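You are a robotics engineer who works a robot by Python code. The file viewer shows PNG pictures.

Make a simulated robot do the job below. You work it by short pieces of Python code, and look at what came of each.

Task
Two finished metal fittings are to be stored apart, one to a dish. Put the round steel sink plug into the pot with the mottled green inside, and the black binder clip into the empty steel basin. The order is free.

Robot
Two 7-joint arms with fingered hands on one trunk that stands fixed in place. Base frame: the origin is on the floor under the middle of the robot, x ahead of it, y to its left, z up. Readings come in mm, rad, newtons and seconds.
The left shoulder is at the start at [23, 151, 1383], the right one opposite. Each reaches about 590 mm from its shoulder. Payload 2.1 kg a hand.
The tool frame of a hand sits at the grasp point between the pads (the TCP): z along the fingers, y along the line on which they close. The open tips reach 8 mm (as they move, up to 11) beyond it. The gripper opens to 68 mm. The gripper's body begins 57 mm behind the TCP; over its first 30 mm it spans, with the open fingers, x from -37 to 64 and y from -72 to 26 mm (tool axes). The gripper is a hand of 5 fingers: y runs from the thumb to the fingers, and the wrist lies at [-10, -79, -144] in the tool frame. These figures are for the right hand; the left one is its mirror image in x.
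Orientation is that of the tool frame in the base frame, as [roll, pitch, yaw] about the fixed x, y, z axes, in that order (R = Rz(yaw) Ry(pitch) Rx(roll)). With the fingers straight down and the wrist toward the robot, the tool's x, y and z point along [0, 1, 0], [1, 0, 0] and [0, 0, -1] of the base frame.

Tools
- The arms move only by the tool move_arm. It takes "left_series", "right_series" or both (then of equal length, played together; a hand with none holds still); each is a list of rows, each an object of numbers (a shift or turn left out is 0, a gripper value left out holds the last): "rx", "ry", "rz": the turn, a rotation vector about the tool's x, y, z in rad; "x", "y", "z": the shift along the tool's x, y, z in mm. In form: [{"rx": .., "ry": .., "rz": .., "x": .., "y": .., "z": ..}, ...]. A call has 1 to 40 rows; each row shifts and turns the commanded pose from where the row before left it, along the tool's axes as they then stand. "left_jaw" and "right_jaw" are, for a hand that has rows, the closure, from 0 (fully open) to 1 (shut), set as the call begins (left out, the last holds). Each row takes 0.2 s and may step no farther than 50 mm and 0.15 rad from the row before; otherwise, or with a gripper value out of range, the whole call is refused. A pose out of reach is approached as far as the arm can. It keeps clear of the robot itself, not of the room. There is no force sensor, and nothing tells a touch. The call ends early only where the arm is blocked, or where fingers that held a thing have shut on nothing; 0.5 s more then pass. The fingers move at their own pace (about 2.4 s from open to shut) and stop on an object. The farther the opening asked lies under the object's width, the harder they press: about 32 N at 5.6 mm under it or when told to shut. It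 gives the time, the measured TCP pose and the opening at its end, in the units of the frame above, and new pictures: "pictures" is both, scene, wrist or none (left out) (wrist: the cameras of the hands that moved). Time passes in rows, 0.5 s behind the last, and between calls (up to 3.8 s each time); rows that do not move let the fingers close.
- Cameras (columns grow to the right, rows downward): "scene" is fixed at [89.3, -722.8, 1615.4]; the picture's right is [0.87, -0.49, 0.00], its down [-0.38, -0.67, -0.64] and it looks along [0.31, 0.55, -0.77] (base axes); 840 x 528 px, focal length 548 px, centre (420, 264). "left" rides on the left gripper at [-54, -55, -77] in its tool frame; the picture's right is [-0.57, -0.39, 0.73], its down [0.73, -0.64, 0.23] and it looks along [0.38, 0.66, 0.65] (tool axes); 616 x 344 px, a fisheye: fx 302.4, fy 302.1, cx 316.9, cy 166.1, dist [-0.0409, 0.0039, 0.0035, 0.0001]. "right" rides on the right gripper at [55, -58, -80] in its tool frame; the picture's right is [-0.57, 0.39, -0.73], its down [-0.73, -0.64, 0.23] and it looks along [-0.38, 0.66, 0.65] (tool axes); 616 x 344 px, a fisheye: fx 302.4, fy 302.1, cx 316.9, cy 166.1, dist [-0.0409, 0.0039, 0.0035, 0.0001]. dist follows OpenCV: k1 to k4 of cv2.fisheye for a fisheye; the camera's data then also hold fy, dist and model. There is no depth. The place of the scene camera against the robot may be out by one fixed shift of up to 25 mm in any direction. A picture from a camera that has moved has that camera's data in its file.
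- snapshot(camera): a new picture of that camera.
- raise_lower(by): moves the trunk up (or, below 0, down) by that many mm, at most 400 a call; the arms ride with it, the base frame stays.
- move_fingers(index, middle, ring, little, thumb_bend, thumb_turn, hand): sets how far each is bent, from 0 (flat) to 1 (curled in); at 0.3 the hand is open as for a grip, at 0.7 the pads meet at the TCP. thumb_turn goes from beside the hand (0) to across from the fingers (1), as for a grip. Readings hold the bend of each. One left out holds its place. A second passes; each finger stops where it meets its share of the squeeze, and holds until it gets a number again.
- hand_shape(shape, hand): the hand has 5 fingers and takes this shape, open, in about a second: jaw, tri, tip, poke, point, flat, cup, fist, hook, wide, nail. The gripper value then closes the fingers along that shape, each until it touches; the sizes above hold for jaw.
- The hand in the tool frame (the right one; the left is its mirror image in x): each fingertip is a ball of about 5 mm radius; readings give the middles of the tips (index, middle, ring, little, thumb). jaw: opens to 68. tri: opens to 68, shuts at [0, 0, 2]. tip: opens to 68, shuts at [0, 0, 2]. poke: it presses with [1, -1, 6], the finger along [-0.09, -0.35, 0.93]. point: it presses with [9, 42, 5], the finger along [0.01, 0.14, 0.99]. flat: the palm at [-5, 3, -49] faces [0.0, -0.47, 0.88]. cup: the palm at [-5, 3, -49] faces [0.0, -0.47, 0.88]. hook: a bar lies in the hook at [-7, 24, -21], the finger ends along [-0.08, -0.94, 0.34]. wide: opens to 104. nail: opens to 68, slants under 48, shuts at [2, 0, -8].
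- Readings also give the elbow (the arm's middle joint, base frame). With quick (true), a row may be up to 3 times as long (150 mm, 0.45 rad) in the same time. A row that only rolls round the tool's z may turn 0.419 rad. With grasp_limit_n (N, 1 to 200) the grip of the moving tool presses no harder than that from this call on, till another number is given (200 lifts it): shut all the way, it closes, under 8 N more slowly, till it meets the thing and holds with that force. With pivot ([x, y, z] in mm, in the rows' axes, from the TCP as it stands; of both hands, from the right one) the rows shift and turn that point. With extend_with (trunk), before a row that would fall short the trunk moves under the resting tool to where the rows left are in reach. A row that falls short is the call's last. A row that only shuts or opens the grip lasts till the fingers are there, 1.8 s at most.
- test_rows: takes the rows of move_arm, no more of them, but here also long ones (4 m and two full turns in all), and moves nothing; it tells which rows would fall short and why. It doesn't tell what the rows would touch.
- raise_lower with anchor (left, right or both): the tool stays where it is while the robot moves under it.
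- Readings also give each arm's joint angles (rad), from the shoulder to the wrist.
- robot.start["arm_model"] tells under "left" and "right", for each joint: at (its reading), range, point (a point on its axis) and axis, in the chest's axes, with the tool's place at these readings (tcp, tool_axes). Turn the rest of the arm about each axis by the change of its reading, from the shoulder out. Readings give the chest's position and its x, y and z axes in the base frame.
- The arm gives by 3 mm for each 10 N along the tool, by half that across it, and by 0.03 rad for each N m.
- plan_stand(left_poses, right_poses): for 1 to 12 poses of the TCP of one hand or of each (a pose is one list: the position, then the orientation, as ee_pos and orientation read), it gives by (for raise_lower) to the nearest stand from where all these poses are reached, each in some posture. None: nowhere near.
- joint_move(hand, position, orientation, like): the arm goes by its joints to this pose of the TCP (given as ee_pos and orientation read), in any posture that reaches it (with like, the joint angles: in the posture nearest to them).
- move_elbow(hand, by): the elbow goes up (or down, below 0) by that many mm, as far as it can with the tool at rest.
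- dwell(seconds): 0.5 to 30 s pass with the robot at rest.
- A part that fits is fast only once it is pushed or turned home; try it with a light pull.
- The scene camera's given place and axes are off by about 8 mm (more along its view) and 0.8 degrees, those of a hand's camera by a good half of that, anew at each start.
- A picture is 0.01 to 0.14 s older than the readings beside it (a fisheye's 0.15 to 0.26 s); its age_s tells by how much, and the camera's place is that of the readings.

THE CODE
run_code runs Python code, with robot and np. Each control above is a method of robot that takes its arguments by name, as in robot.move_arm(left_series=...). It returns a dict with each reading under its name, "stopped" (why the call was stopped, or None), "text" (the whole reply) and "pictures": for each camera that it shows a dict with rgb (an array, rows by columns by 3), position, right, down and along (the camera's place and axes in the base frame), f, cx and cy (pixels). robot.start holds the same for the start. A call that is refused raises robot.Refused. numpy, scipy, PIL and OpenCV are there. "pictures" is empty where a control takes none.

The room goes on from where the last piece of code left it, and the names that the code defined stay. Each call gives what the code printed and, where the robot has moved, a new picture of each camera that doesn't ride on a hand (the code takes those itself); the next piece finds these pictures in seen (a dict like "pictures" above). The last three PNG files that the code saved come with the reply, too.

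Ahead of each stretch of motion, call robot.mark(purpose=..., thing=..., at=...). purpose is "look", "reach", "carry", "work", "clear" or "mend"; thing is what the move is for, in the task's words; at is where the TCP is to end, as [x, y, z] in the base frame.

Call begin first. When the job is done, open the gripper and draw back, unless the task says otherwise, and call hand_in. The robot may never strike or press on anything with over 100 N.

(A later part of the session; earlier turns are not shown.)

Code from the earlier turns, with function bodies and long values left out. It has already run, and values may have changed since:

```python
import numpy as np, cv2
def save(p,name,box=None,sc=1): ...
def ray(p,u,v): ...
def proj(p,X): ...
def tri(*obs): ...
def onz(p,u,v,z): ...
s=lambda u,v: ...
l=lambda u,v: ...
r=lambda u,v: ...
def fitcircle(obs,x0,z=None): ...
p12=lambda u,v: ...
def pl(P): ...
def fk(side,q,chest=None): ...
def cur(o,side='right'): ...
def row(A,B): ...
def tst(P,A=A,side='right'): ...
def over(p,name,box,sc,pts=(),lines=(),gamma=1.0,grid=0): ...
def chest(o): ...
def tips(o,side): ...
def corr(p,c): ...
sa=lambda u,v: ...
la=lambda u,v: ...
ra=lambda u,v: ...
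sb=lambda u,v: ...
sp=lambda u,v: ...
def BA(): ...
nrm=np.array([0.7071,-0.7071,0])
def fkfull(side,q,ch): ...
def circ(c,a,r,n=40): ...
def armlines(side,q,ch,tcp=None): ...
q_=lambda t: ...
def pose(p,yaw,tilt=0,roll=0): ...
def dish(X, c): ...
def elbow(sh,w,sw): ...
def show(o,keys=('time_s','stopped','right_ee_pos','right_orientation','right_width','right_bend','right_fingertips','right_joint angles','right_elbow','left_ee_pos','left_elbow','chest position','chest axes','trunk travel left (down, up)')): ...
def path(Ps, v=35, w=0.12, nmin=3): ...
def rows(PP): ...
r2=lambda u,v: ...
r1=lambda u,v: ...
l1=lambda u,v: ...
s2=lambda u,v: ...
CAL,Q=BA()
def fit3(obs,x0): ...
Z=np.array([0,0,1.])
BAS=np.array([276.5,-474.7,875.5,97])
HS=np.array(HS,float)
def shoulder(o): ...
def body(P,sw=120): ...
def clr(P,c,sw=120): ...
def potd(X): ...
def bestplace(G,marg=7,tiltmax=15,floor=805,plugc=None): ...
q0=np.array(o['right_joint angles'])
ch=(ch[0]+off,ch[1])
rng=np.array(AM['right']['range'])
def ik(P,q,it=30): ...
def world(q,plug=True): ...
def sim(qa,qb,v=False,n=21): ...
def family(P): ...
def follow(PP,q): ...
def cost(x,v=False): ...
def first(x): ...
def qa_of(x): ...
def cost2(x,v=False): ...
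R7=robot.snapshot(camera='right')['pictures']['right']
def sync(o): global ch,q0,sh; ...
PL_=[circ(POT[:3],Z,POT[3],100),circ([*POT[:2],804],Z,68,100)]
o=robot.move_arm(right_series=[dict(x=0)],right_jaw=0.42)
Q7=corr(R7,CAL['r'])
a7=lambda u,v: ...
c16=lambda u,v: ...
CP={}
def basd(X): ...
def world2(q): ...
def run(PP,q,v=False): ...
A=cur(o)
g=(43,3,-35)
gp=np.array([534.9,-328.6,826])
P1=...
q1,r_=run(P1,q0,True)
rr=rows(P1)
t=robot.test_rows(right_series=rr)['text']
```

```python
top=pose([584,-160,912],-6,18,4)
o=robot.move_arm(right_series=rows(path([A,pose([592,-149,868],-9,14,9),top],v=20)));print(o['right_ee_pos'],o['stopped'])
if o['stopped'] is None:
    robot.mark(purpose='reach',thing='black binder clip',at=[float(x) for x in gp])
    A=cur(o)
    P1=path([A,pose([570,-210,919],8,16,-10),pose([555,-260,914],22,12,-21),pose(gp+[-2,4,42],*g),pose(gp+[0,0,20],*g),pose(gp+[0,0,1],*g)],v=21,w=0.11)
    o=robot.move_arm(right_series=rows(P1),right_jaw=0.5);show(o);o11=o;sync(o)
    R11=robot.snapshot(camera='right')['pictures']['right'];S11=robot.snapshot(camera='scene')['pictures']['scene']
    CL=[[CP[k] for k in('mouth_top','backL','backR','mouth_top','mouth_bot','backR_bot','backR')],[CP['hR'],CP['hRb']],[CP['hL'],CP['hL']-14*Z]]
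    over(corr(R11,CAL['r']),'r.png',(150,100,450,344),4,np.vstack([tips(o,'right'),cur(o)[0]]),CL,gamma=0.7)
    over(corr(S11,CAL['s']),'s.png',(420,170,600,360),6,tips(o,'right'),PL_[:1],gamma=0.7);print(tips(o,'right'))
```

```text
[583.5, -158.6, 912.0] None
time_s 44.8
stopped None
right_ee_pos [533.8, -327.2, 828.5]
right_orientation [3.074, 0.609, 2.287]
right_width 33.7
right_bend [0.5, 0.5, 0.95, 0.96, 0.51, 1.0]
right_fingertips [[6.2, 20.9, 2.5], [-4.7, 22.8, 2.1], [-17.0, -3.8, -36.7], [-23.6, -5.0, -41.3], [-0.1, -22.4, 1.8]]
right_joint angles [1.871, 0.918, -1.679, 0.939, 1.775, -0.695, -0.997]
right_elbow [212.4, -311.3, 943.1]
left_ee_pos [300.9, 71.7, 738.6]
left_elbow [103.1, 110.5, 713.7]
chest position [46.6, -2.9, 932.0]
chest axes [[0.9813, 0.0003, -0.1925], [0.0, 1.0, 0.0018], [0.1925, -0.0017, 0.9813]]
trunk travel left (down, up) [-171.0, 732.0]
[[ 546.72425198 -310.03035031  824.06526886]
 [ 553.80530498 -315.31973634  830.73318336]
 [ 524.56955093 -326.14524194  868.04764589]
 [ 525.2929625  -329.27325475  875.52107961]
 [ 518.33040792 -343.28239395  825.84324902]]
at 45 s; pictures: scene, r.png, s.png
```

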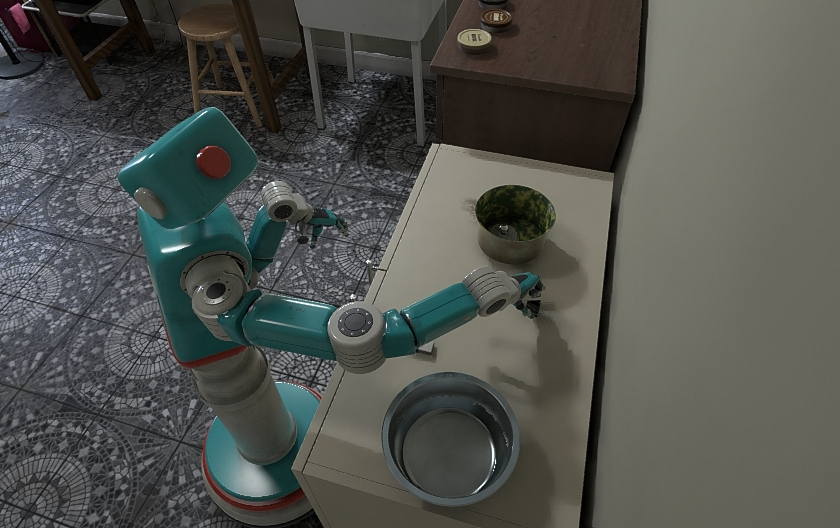

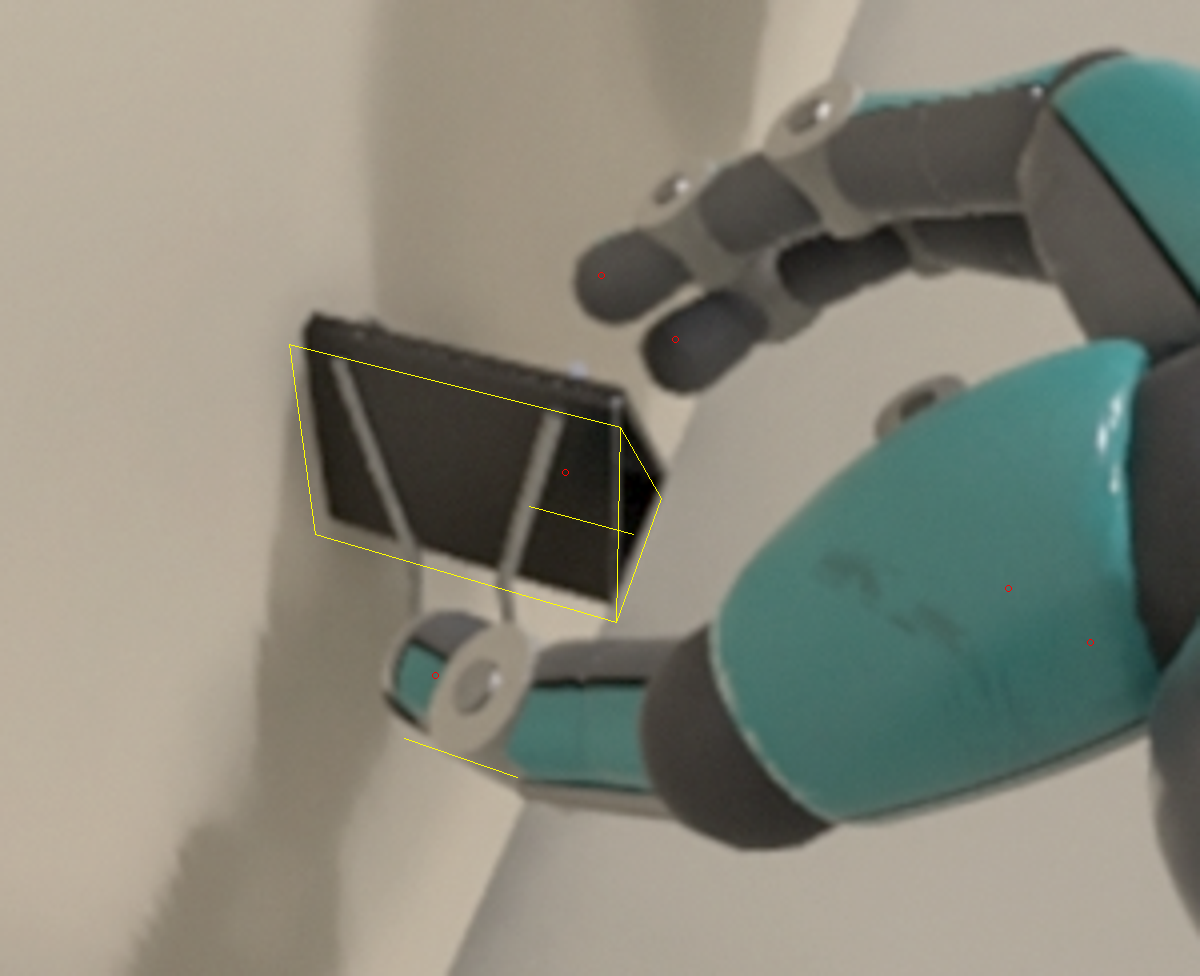

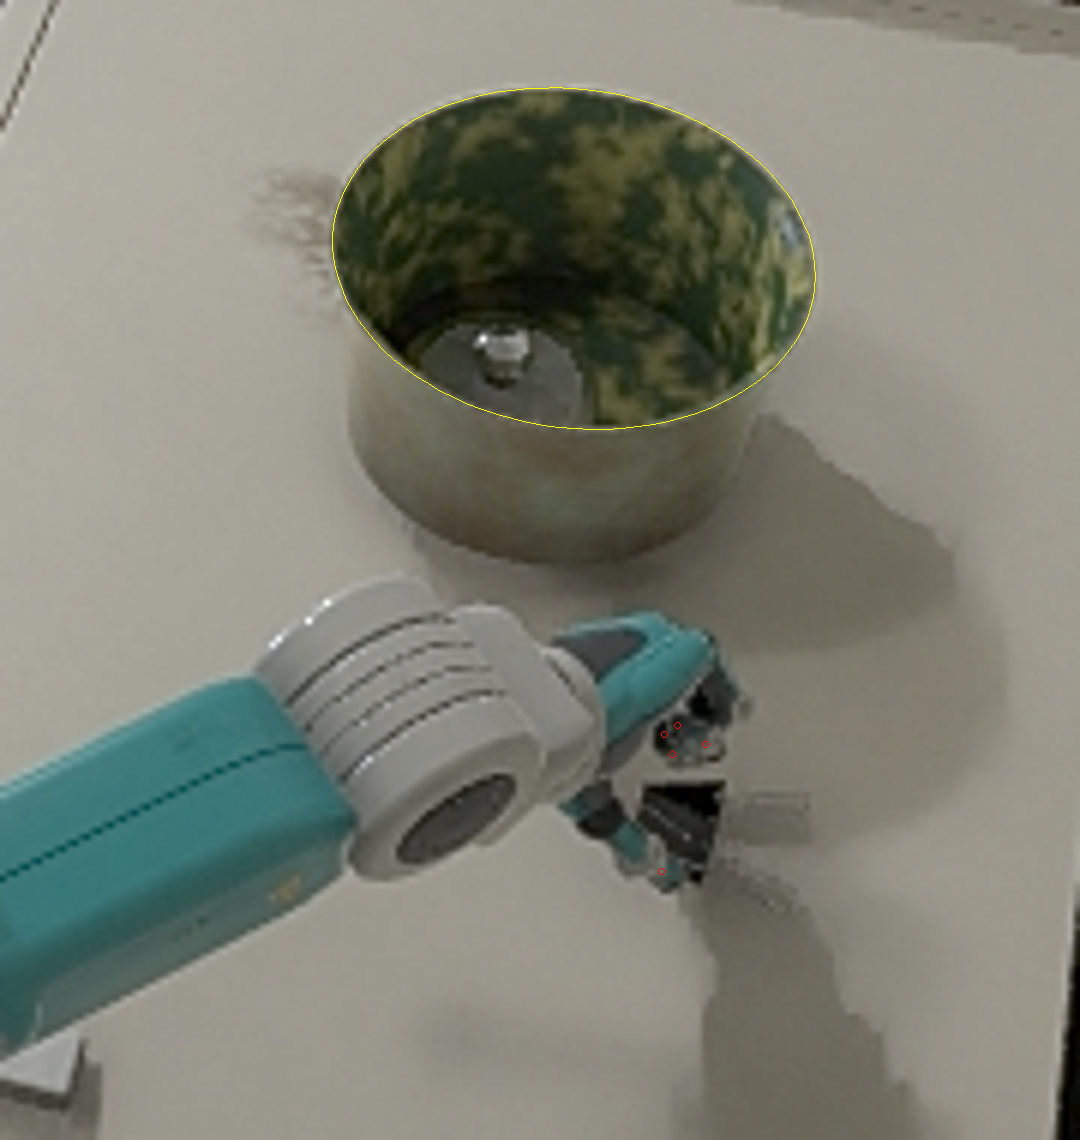

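```python
A=cur(o)
rr=[row(A,(A[0]+[2.0,0.8,-3.5],A[1]))]+[dict(x=0)]*5
o=robot.move_arm(right_series=rr,right_jaw=1.0,grasp_limit_n=6);show(o);o12=o;sync(o)
R12=robot.snapshot(camera='right')['pictures']['right'];S12=robot.snapshot(camera='scene')['pictures']['scene']
over(corr(R12,CAL['r']),'r.png',(150,100,450,344),4,np.vstack([tips(o,'right'),cur(o)[0]]),CL,gamma=0.7)
over(corr(S12,CAL['s']),'s.png',(490,260,570,340),12,tips(o,'right'),gamma=0.7);print(tips(o,'right'))
```

```text
time_s 46.4
stopped None
right_ee_pos [537.1, -327.8, 822.2]
right_orientation [3.074, 0.611, 2.286]
right_width 8.1
right_bend [0.69, 0.62, 0.97, 0.98, 0.64, 1.0]
right_fingertips [[6.1, 5.2, 2.6], [-4.5, 11.4, 3.4], [-17.1, -3.6, -39.3], [-23.5, -5.8, -43.6], [0.4, -9.7, 0.7]]
right_joint angles [1.85, 0.902, -1.67, 0.909, 1.785, -0.684, -1.018]
right_elbow [215.4, -305.0, 943.6]
left_ee_pos [300.9, 71.7, 738.6]
left_elbow [103.1, 110.5, 713.7]
chest position [46.4, -2.8, 932.0]
chest axes [[0.9813, 0.0003, -0.1924], [0.0, 1.0, 0.0017], [0.1924, -0.0017, 0.9813]]
trunk travel left (down, up) [-171.0, 732.0]
[[ 538.71671183 -321.48197231  816.86344972]
 [ 549.2638374  -324.1090769   822.63375851]
 [ 526.90954707 -325.5930826   863.92701984]
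 [ 526.91267519 -329.3867305   870.99088746]
 [ 530.12367257 -334.45434086  820.86186572]]
at 46 s; pictures: scene, r.png, s.png
```

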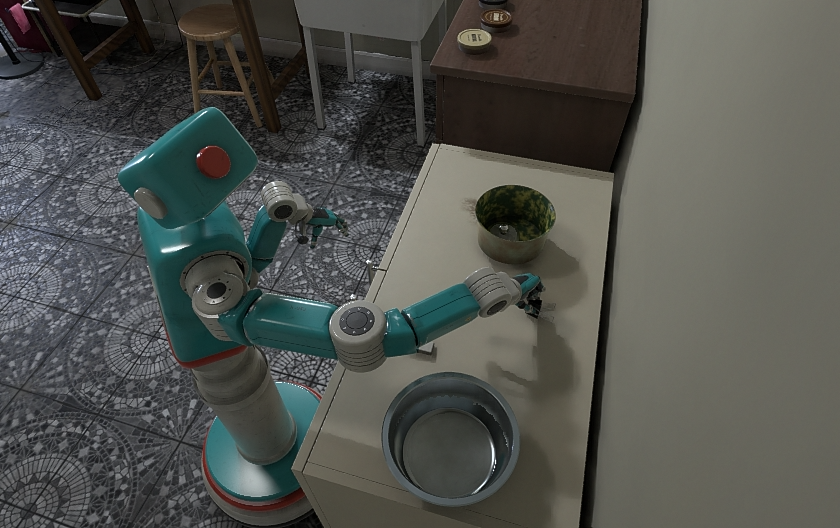

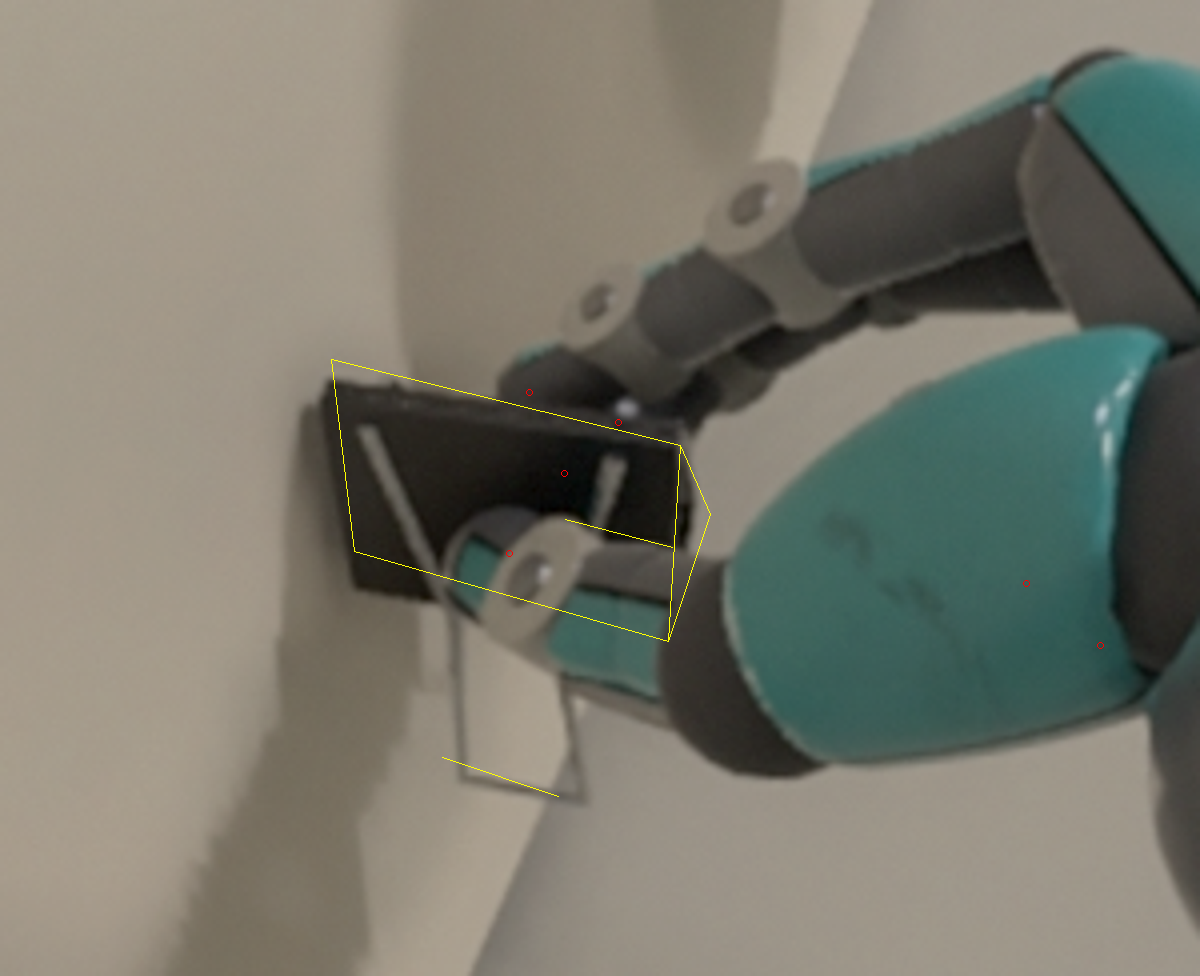

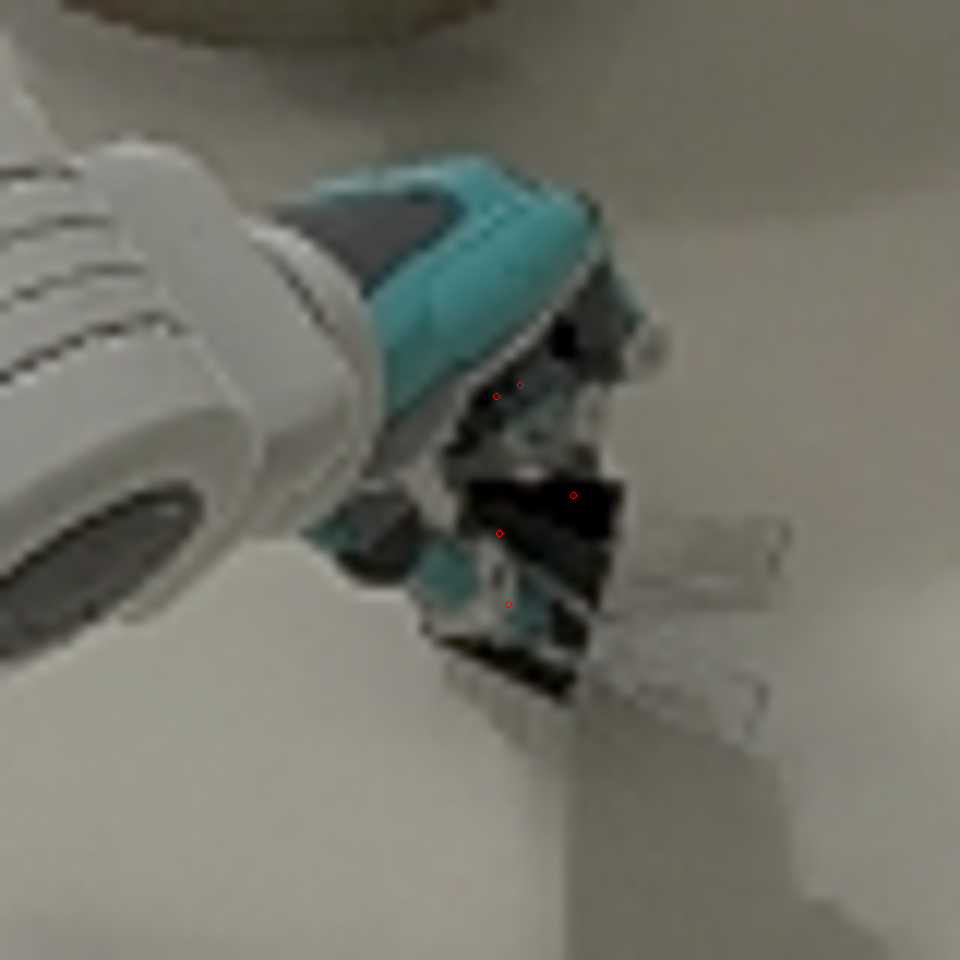

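```python
A=cur(o);G2=A
robot.mark(purpose='carry',thing='black binder clip',at=[290,-475,829])
o=robot.move_arm(right_series=rows(path([A,(A[0]+[-1,0,12],A[1]),(A[0]+[-10,-4,35],A[1])],v=10)));show(o);o13=o;sync(o)
R13=robot.snapshot(camera='right')['pictures']['right'];A=cur(o)
CLh=[(np.array(L)-G2[0])@G2[1] for L in CL]
over(corr(R13,CAL['r']),'r.png',(150,100,450,344),4,np.vstack([tips(o,'right'),cur(o)[0]]),[A[0]+L@A[1].T for L in CLh],gamma=0.7)
cliph=np.vstack(CLh+[(CP['backL']-33*Z-G2[0])@G2[1]])
for b_ in ((30,-3,-18),(30,-3,-22),(25,-3,-26)):
  for bp in ([290,-475],[305,-478],[312,-475]):
    P2=path([A,pose([440,-390,912],38,0,-28),pose([350,-448,922],*b_),pose(bp+[885],*b_),pose(bp+[828],*b_)],v=12,w=0.05)
    X=P2[-1][0]+cliph@P2[-1][1].T
    print(b_,bp,run(P2,q0)[1],min(basd(P[0]+cliph@P[1].T).min() for P in P2[:-8]).round(),X[:,2].min().round(1),np.linalg.norm(X[:,:2]-BAS[:2],axis=1).max().round())
```

```text
time_s 47.9
stopped None
right_ee_pos [526.6, -333.5, 858.6]
right_orientation [3.074, 0.611, 2.286]
right_width 8.1
right_bend [0.7, 0.63, 1.0, 1.0, 0.64, 1.0]
right_fingertips [[4.0, 5.8, 1.9], [-6.1, 9.3, 3.3], [-17.1, -2.3, -43.2], [-23.5, -4.6, -45.6], [0.4, -9.7, 0.7]]
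right_joint angles [1.944, 0.942, -1.655, 0.956, 1.749, -0.787, -0.984]
right_elbow [210.3, -312.5, 951.9]
left_ee_pos [300.9, 71.7, 738.5]
left_elbow [103.1, 110.5, 713.7]
chest position [46.5, -2.9, 932.0]
chest axes [[0.9813, 0.0004, -0.1925], [0.0, 1.0, 0.0018], [0.1925, -0.0018, 0.9813]]
trunk travel left (down, up) [-171.0, 732.0]
(30, -3, -18) [290, -475] {'err': 0, 'clr': [3.0, 67.0, 16.0], 'mg': np.float64(0.42), 'j': 6, 'step': np.float64(0.06), 'q': [2.34, 1.79, -1.77, 1.34, 1.72, -1.33, -1.09]} 22.0 804.4 49.0
(30, -3, -18) [305, -478] {'err': 0, 'clr': [9.0, 67.0, 16.0], 'mg': np.float64(0.45), 'j': 6, 'step': np.float64(0.05), 'q': [2.28, 1.71, -1.77, 1.26, 1.76, -1.29, -1.11]} 19.0 804.4 64.0
(30, -3, -18) [312, -475] {'err': 0, 'clr': [5.0, 67.0, 16.0], 'mg': np.float64(0.46), 'j': 6, 'step': np.float64(0.05), 'q': [2.26, 1.69, -1.77, 1.26, 1.77, -1.27, -1.09]} 16.0 804.4 70.0
(30, -3, -22) [290, -475] {'err': 0, 'clr': [-3.0, 67.0, 15.0], 'mg': np.float64(0.47), 'j': 6, 'step': np.float64(0.05), 'q': [2.34, 1.83, -1.77, 1.43, 1.66, -1.29, -1.08]} 24.0 804.7 50.0
(30, -3, -22) [305, -478] {'err': 0, 'clr': [2.0, 67.0, 15.0], 'mg': np.float64(0.5), 'j': 6, 'step': np.float64(0.05), 'q': [2.3, 1.76, -1.78, 1.35, 1.7, -1.24, -1.09]} 20.0 804.7 65.0
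(30, -3, -22) [312, -475] {'err': 0, 'clr': [5.0, 67.0, 15.0], 'mg': np.float64(0.51), 'j': 6, 'step': np.float64(0.05), 'q': [2.28, 1.74, -1.78, 1.35, 1.71, -1.22, -1.08]} 16.0 804.7 70.0
(25, -3, -26) [290, -475] {'err': 0, 'clr': [-9.0, 67.0, 15.0], 'mg': np.float64(0.53), 'j': 6, 'step': np.float64(0.06), 'q': [2.36, 1.89, -1.77, 1.56, 1.54, -1.22, -0.95]} 24.0 805.0 50.0
(25, -3, -26) [305, -478] {'err': 0, 'clr': [-5.0, 67.0, 15.0], 'mg': np.float64(0.56), 'j': 6, 'step': np.float64(0.05), 'q': [2.31, 1.82, -1.79, 1.49, 1.57, -1.17, -0.95]} 21.0 805.0 64.0
(25, -3, -26) [312, -475] {'err': 0, 'clr': [-3.0, 67.0, 15.0], 'mg': np.float64(0.57), 'j': 6, 'step': np.float64(0.05), 'q': [2.3, 1.8, -1.79, 1.49, 1.57, -1.15, -0.93]} 16.0 805.0 70.0
at 48 s; pictures: scene, r.png
```

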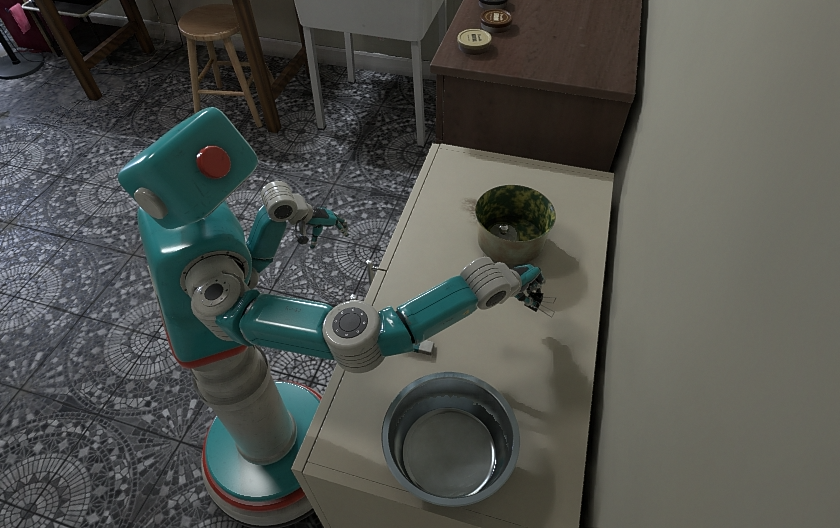

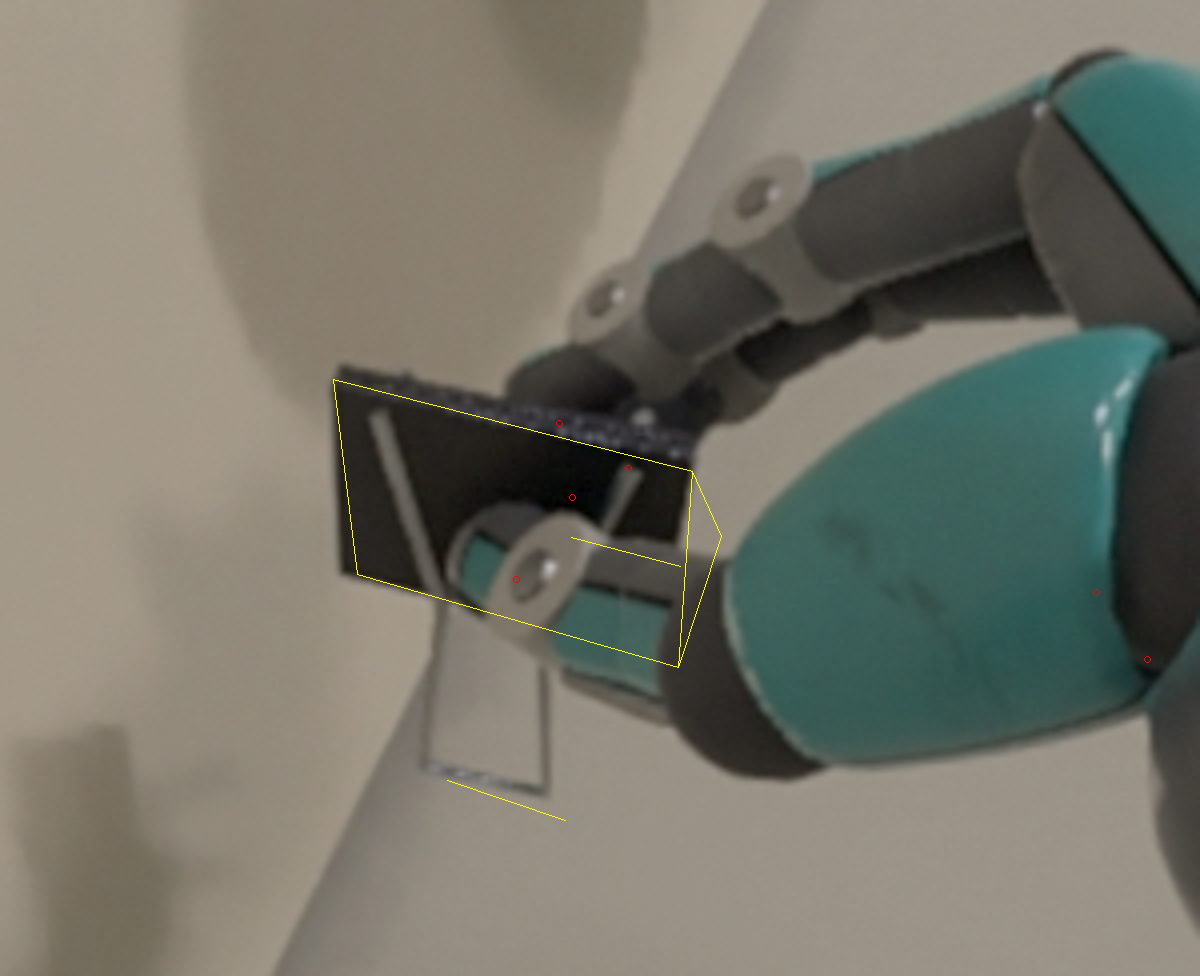

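```python
A=cur(o);b_=(30,-4,-12);bp=[297,-478]
P2=path([A,pose([445,-388,912],38,0,-26),pose([350,-450,926],31,-3,-15),pose([301,-476,895],*b_),pose(bp+[862],*b_),pose(bp+[831],*b_)],v=19,w=0.08)
q2,r_=run(P2,q0,True);print(r_,[int(basd(P[0]+cliph@P[1].T).min()) for P in P2])
rr=rows(P2);t=robot.test_rows(right_series=rr)['text'];print(len(rr),t)
if 'fall short' not in t and min(r_['clr'])>=12:
    o=robot.move_arm(right_series=rr);show(o);o14=o;sync(o);A=cur(o)
    R14=robot.snapshot(camera='right')['pictures']['right'];S14=robot.snapshot(camera='scene')['pictures']['scene']
    over(corr(R14,CAL['r']),'r.png',(0,0,616,344),2.5,(),[A[0]+L@A[1].T for L in CLh]+[circ([*BAS[:2],803],Z,70,100)],gamma=0.7)
    over(corr(S14,CAL['s']),'s.png',(350,340,550,528),6,tips(o,'right'),[circ(BAS[:3],Z,97)],gamma=0.7)
```

```text
[ 527. -334.  859.] [ 1.94  0.94 -1.66  0.96  1.75 -0.79 -0.98] [51. 67. 47.] [ 212. -315.  953.]
[ 525. -335.  860.] [ 1.95  0.95 -1.65  0.96  1.75 -0.8  -0.98] [51. 69. 49.] [ 211. -316.  954.]
[ 521. -337.  864.] [ 1.96  0.96 -1.65  0.97  1.75 -0.82 -0.98] [52. 73. 53.] [ 209. -318.  956.]
[ 515. -341.  869.] [ 1.99  0.98 -1.65  0.98  1.75 -0.85 -0.97] [53. 79. 58.] [ 205. -321.  958.]
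[ 507. -347.  876.] [ 2.02  1.01 -1.65  1.    1.75 -0.89 -0.96] [54. 88. 65.] [ 200. -324.  961.]
[ 496. -354.  885.] [ 2.05  1.04 -1.65  1.01  1.75 -0.95 -0.95] [ 57. 101.  73.] [ 194. -328.  965.]
[ 484. -362.  894.] [ 2.09  1.07 -1.65  1.02  1.75 -1.02 -0.95] [ 59. 116.  83.] [ 186. -333.  968.]
[ 469. -372.  903.] [ 2.14  1.1  -1.65  1.03  1.75 -1.09 -0.95] [ 62. 134.  91.] [ 179. -337.  971.]
[ 454. -382.  909.] [ 2.17  1.14 -1.64  1.03  1.75 -1.16 -0.95] [ 64. 151.  97.] [ 171. -341.  973.]
[ 439. -392.  913.] [ 2.21  1.17 -1.64  1.04  1.75 -1.22 -0.95] [ 66. 169. 101.] [ 163. -345.  974.]
[ 424. -402.  917.] [ 2.24  1.21 -1.64  1.03  1.75 -1.28 -0.96] [ 56. 187. 105.] [ 156. -349.  974.]
[ 407. -413.  920.] [ 2.28  1.24 -1.63  1.01  1.75 -1.35 -0.96] [ 46. 206. 108.] [ 149. -352.  974.]
[ 391. -424.  923.] [ 2.31  1.27 -1.63  0.99  1.74 -1.42 -0.98] [ 41. 225. 111.] [ 143. -354.  974.]
[ 374. -435.  925.] [ 2.34  1.29 -1.62  0.96  1.73 -1.48 -0.99] [ 43. 244. 113.] [ 137. -356.  974.]
[ 358. -445.  926.] [ 2.38  1.31 -1.62  0.92  1.71 -1.55 -1.01] [ 41. 261. 114.] [ 132. -358.  974.]
[ 342. -454.  925.] [ 2.41  1.34 -1.62  0.9   1.69 -1.6  -1.03] [ 39. 279. 113.] [ 126. -360.  973.]
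[ 324. -464.  918.] [ 2.43  1.4  -1.61  0.92  1.68 -1.63 -1.05] [ 37. 297. 105.] [ 115. -364.  966.]
[ 308. -472.  906.] [ 2.43  1.47 -1.62  0.95  1.68 -1.65 -1.08] [ 39. 311.  94.] [ 104. -368.  958.]
[ 300. -476.  892.] [ 2.41  1.51 -1.63  0.99  1.69 -1.63 -1.09] [ 40. 318.  80.] [  96. -370.  950.]
[ 298. -478.  875.] [ 2.37  1.57 -1.66  1.04  1.72 -1.57 -1.09] [ 31. 319.  62.] [  88. -372.  942.]
[ 297. -478.  859.] [ 2.34  1.61 -1.69  1.08  1.75 -1.52 -1.1 ] [ 27. 320.  47.] [  82. -372.  936.]
[ 297. -478.  848.] [ 2.32  1.63 -1.72  1.11  1.77 -1.47 -1.1 ] [ 24. 323.  35.] [  78. -373.  932.]
[ 297. -478.  839.] [ 2.3   1.65 -1.74  1.12  1.79 -1.44 -1.11] [ 22. 324.  27.] [  75. -373.  930.]
[ 297. -478.  833.] [ 2.29  1.65 -1.75  1.13  1.8  -1.41 -1.12] [ 19. 325.  21.] [  74. -373.  928.]
[ 297. -478.  831.] [ 2.29  1.66 -1.76  1.14  1.8  -1.4  -1.12] [ 17. 325.  19.] [  73. -373.  928.]
{'err': 0, 'clr': [17.0, 67.0, 19.0], 'mg': np.float64(0.36), 'j': 6, 'step': np.float64(0.07), 'q': [2.29, 1.66, -1.76, 1.14, 1.8, -1.4, -1.12]} [184, 182, 178, 170, 160, 147, 131, 113, 96, 79, 61, 44, 31, 27, 27, 25, 22, 29, 30, 27, 24, 18, 10, 4, 2]
24 every row is in reach
right fingertips at the last pose, as now bent (base frame): [[299.0, -469.0, 828.0], [309.0, -476.0, 829.0], [302.0, -482.0, 876.0], [304.0, -488.0, 880.0], [289.0, -481.0, 830.0]]
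time_s 53.8
stopped None
right_ee_pos [297.0, -476.1, 831.6]
right_orientation [-3.069, 0.21, 2.109]
right_width 8.2
right_bend [0.7, 0.65, 1.0, 1.0, 0.64, 1.0]
right_fingertips [[4.0, 5.8, 1.9], [-5.9, 9.5, 2.4], [-16.8, -3.4, -43.1], [-25.3, -4.1, -45.9], [0.4, -9.7, 0.7]]
right_joint angles [2.142, 1.656, -1.63, 1.152, 1.812, -1.396, -1.107]
right_elbow [68.3, -371.3, 929.5]
left_ee_pos [300.8, 71.6, 738.6]
left_elbow [105.6, 108.8, 716.8]
chest position [45.0, -2.8, 931.7]
chest axes [[0.9816, 0.0004, -0.1911], [0.0, 1.0, 0.0022], [0.1911, -0.0022, 0.9816]]
trunk travel left (down, up) [-171.0, 732.0]
at 54 s; pictures: scene, r.png, s.png
```

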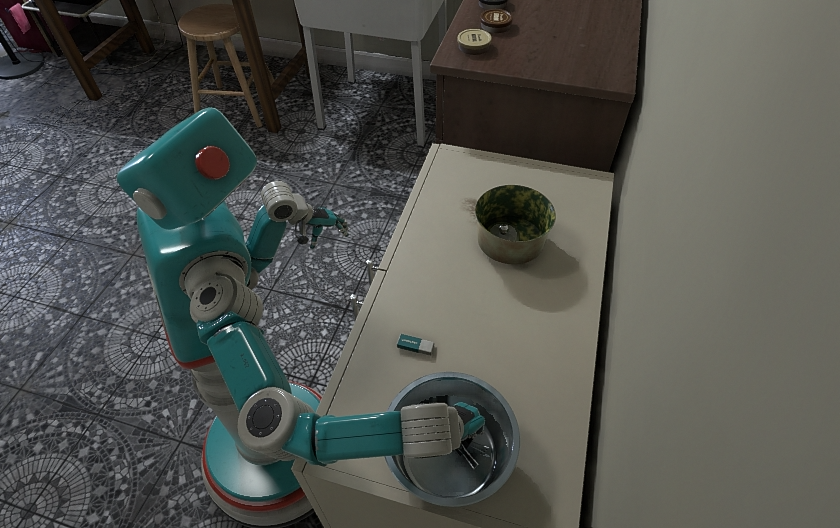

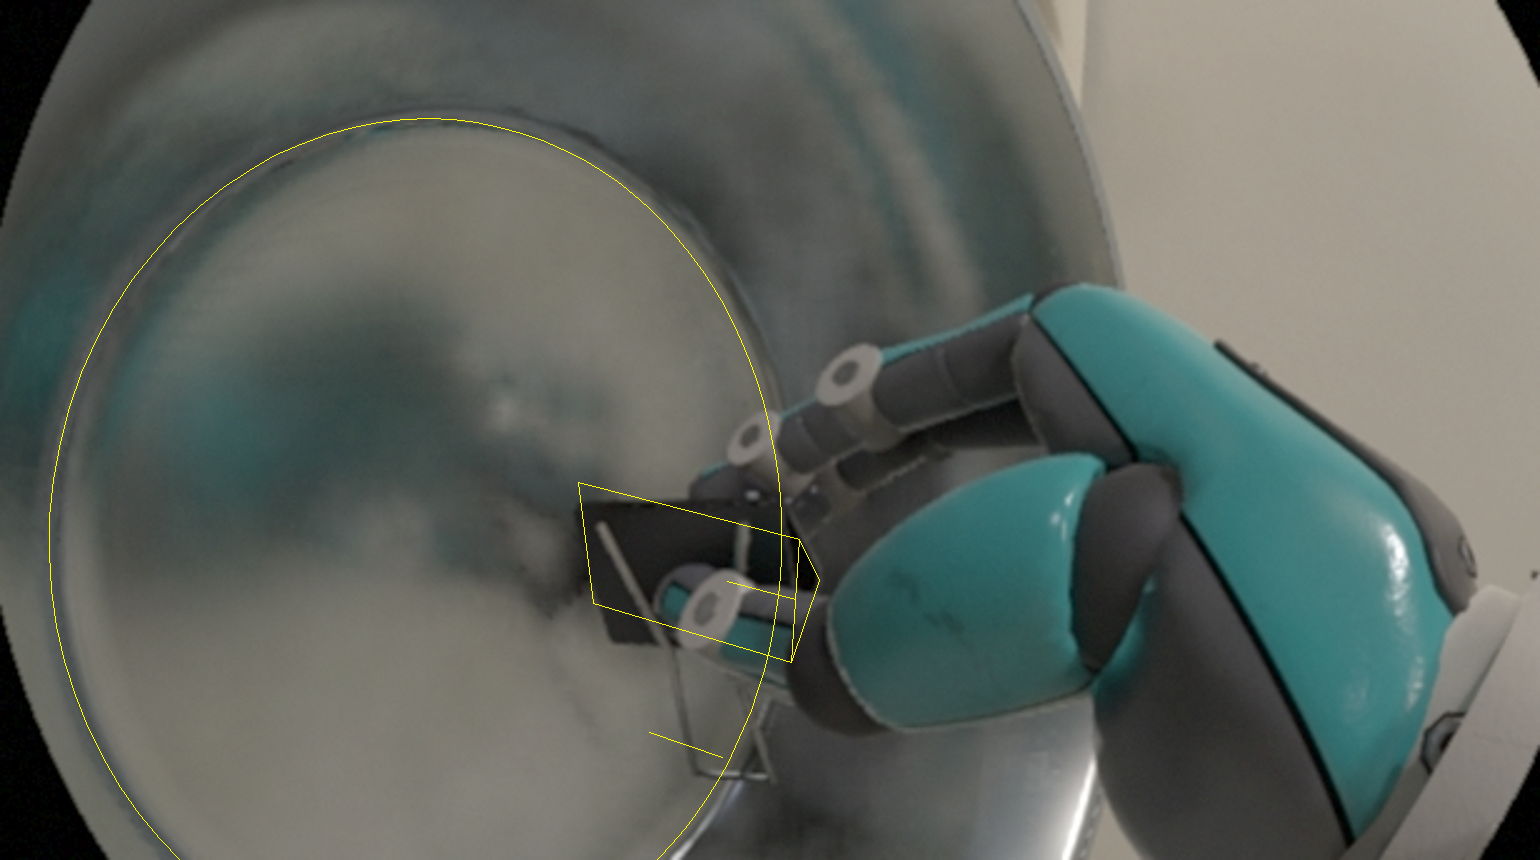

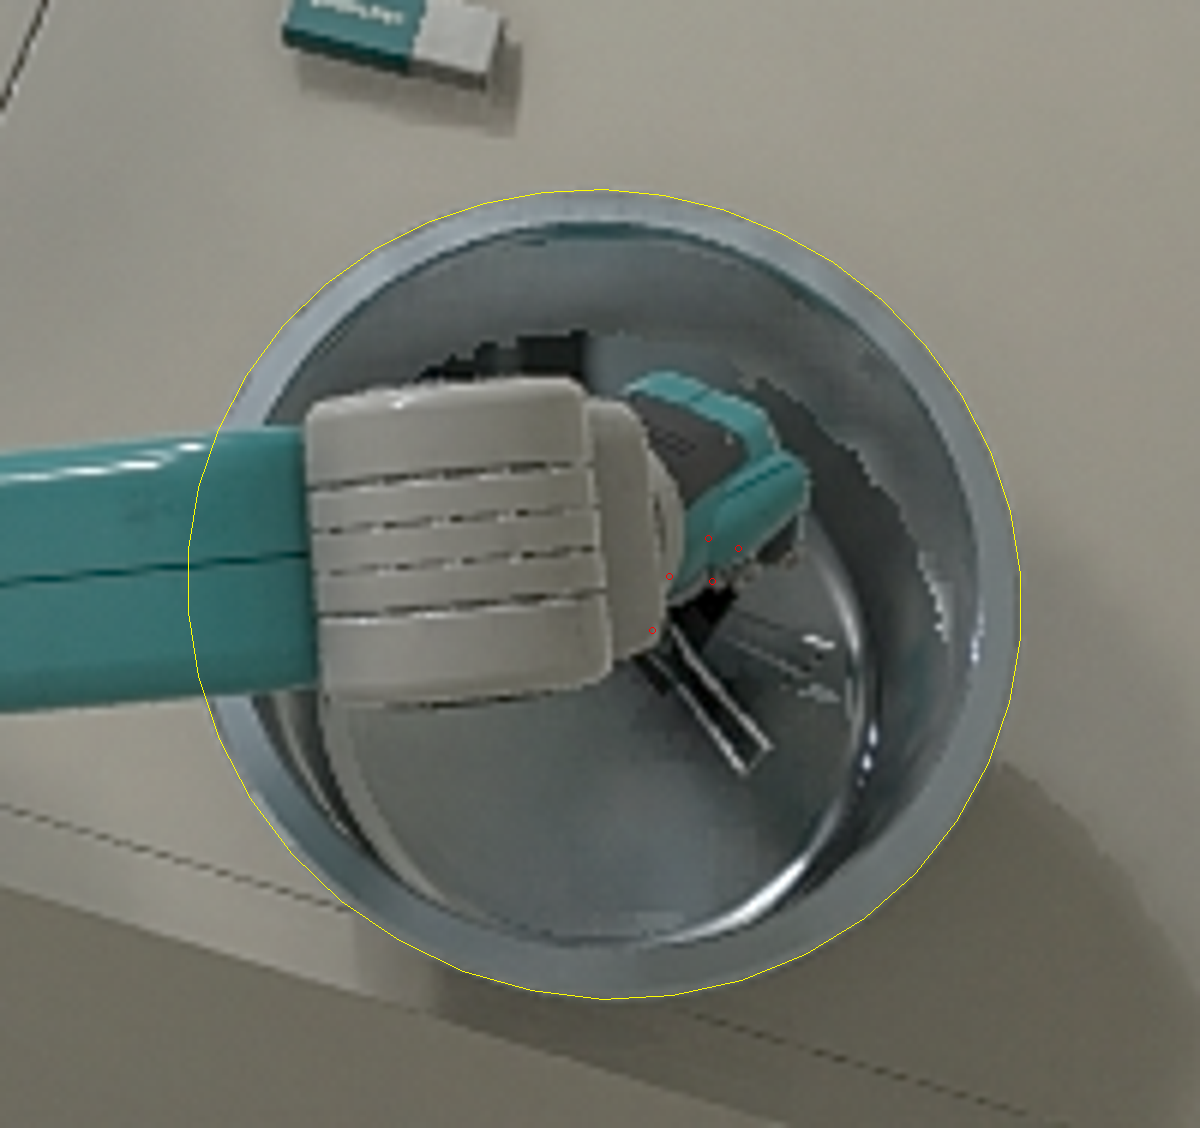

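```python
A=cur(o)
o=robot.move_arm(right_series=rows(path([A,(A[0]+[1,0,-6],A[1])],nmin=2)));print(o['right_ee_pos'],o['stopped'])
robot.mark(purpose='clear',thing='black binder clip',at=[250,-430,990])
o=robot.move_arm(right_series=[dict(x=0)],right_jaw=0.35);sync(o);A=cur(o);print(o['right_width'])
R15=robot.snapshot(camera='right')['pictures']['right']
over(corr(R15,CAL['r']),'r.png',(0,0,616,344),2,gamma=0.7)
P3=path([A,pose([297,-476,870],30,-2,-12),pose([288,-466,925],26,5,-10),pose([250,-430,990],15,16,-8)],v=24,w=0.08)
q3,r_=run(P3,q0,True);print(r_);rr=rows(P3);print(robot.test_rows(right_series=rr)['text'])
```

```text
[298.8, -476.9, 825.4] None
42.5
[ 298. -476.  826.] [ 2.13  1.66 -1.65  1.16  1.83 -1.37 -1.11] [ 11. 322.  13.] [  70. -373.  928.]
[ 298. -476.  832.] [ 2.14  1.66 -1.63  1.15  1.82 -1.4  -1.11] [ 18. 322.  20.] [  72. -373.  929.]
[ 298. -476.  848.] [ 2.17  1.64 -1.58  1.12  1.79 -1.45 -1.1 ] [ 23. 322.  35.] [  75. -373.  932.]
[ 297. -476.  871.] [ 2.22  1.6  -1.52  1.07  1.76 -1.54 -1.09] [ 31. 319.  59.] [  82. -372.  937.]
[ 294. -473.  894.] [ 2.27  1.58 -1.45  1.05  1.73 -1.61 -1.04] [ 46. 322.  83.] [  84. -372.  942.]
[ 290. -468.  917.] [ 2.33  1.57 -1.39  1.05  1.7  -1.67 -0.97] [ 60. 326.  86.] [  84. -371.  945.]
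[ 284. -462.  938.] [ 2.38  1.58 -1.34  1.1   1.68 -1.71 -0.87] [ 75. 331.  86.] [  80. -372.  945.]
[ 275. -453.  957.] [ 2.43  1.61 -1.29  1.19  1.66 -1.74 -0.75] [ 89. 339.  84.] [  73. -372.  943.]
[ 263. -442.  975.] [ 2.47  1.65 -1.24  1.3   1.65 -1.77 -0.62] [ 93. 348.  80.] [  66. -373.  939.]
[ 254. -434.  985.] [ 2.5   1.67 -1.2   1.37  1.65 -1.79 -0.53] [ 96. 354.  77.] [  61. -373.  936.]
[ 250. -430.  990.] [ 2.52  1.68 -1.19  1.4   1.65 -1.8  -0.49] [ 97. 356.  76.] [  59. -373.  935.]
{'err': 0, 'clr': [11.0, 319.0, 13.0], 'mg': np.float64(0.2), 'j': 6, 'step': np.float64(0.13), 'q': [2.52, 1.68, -1.19, 1.4, 1.65, -1.8, -0.49]}
every row is in reach
right fingertips at the last pose, as now bent (base frame): [[275.0, -417.0, 994.0], [276.0, -429.0, 996.0], [238.0, -444.0, 1026.0], [238.0, -452.0, 1032.0], [226.0, -437.0, 981.0]]
at 56 s; pictures: scene, r.png
```

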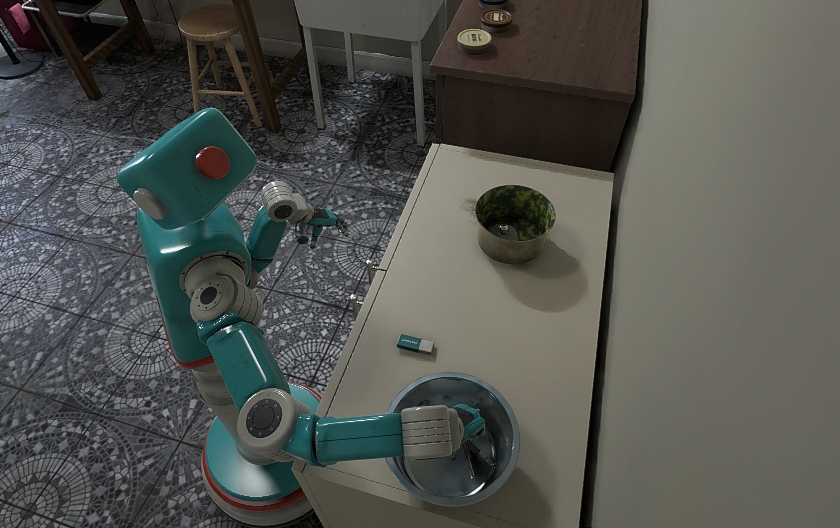

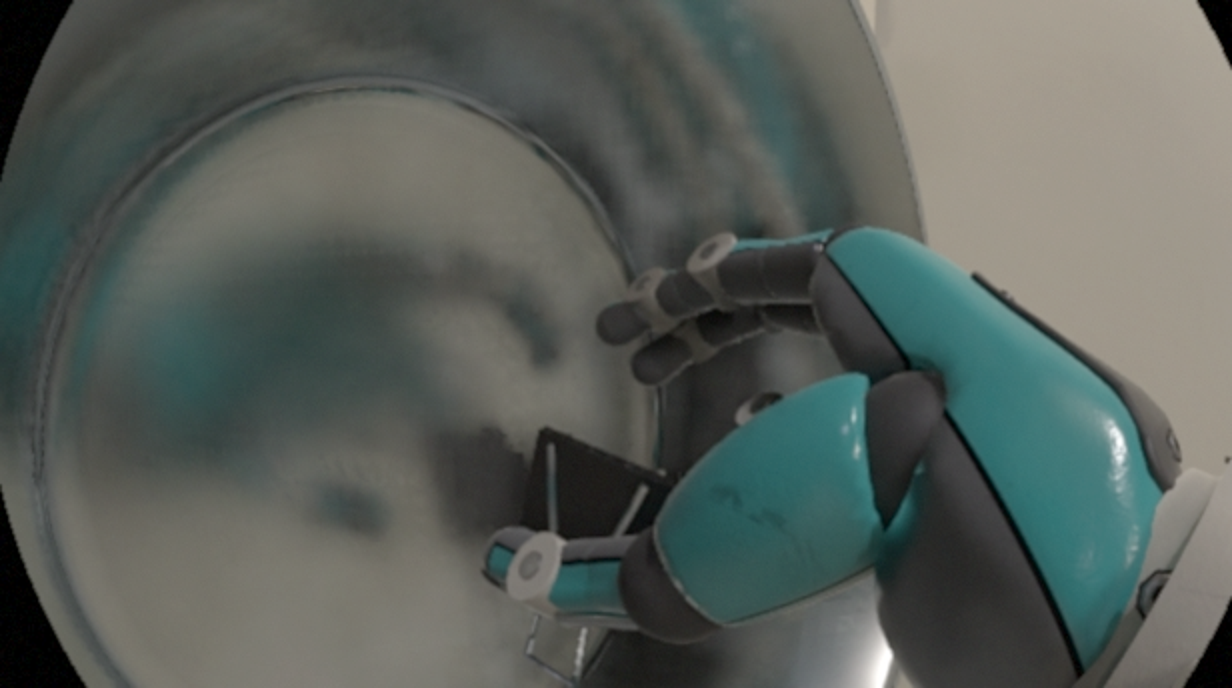

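```python
o=robot.move_arm(right_series=rr,right_jaw=0.0);show(o)
SF=robot.snapshot(camera='scene')['pictures']['scene'];RF=robot.snapshot(camera='right')['pictures']['right']
over(corr(SF,CAL['s']),'s.png',(350,160,630,528),4,(),[circ([271.5,-474.7,875.2],Z,97),PL_[0]],gamma=0.7)
over(corr(RF,CAL['r']),'r.png',(0,0,616,344),2,gamma=0.8)
```

```text
time_s 58.6
stopped None
right_ee_pos [248.7, -429.1, 988.5]
right_orientation [2.859, 0.132, 1.795]
right_width 65.3
right_bend [0.31, 0.3, 0.95, 0.96, 0.33, 0.98]
right_fingertips [[6.1, 37.0, 1.9], [-6.3, 38.5, 2.6], [-15.8, -5.5, -36.4], [-24.0, -4.6, -41.1], [0.0, -39.5, 0.9]]
right_joint angles [2.443, 1.689, -1.131, 1.415, 1.67, -1.791, -0.487]
right_elbow [51.1, -368.3, 934.9]
left_ee_pos [300.8, 71.6, 738.6]
left_elbow [105.0, 109.0, 716.6]
chest position [44.8, -2.9, 931.7]
chest axes [[0.9816, 0.0004, -0.1909], [0.0, 1.0, 0.0024], [0.1909, -0.0023, 0.9816]]
trunk travel left (down, up) [-172.0, 732.0]
at 59 s; pictures: scene, s.png, r.png
```

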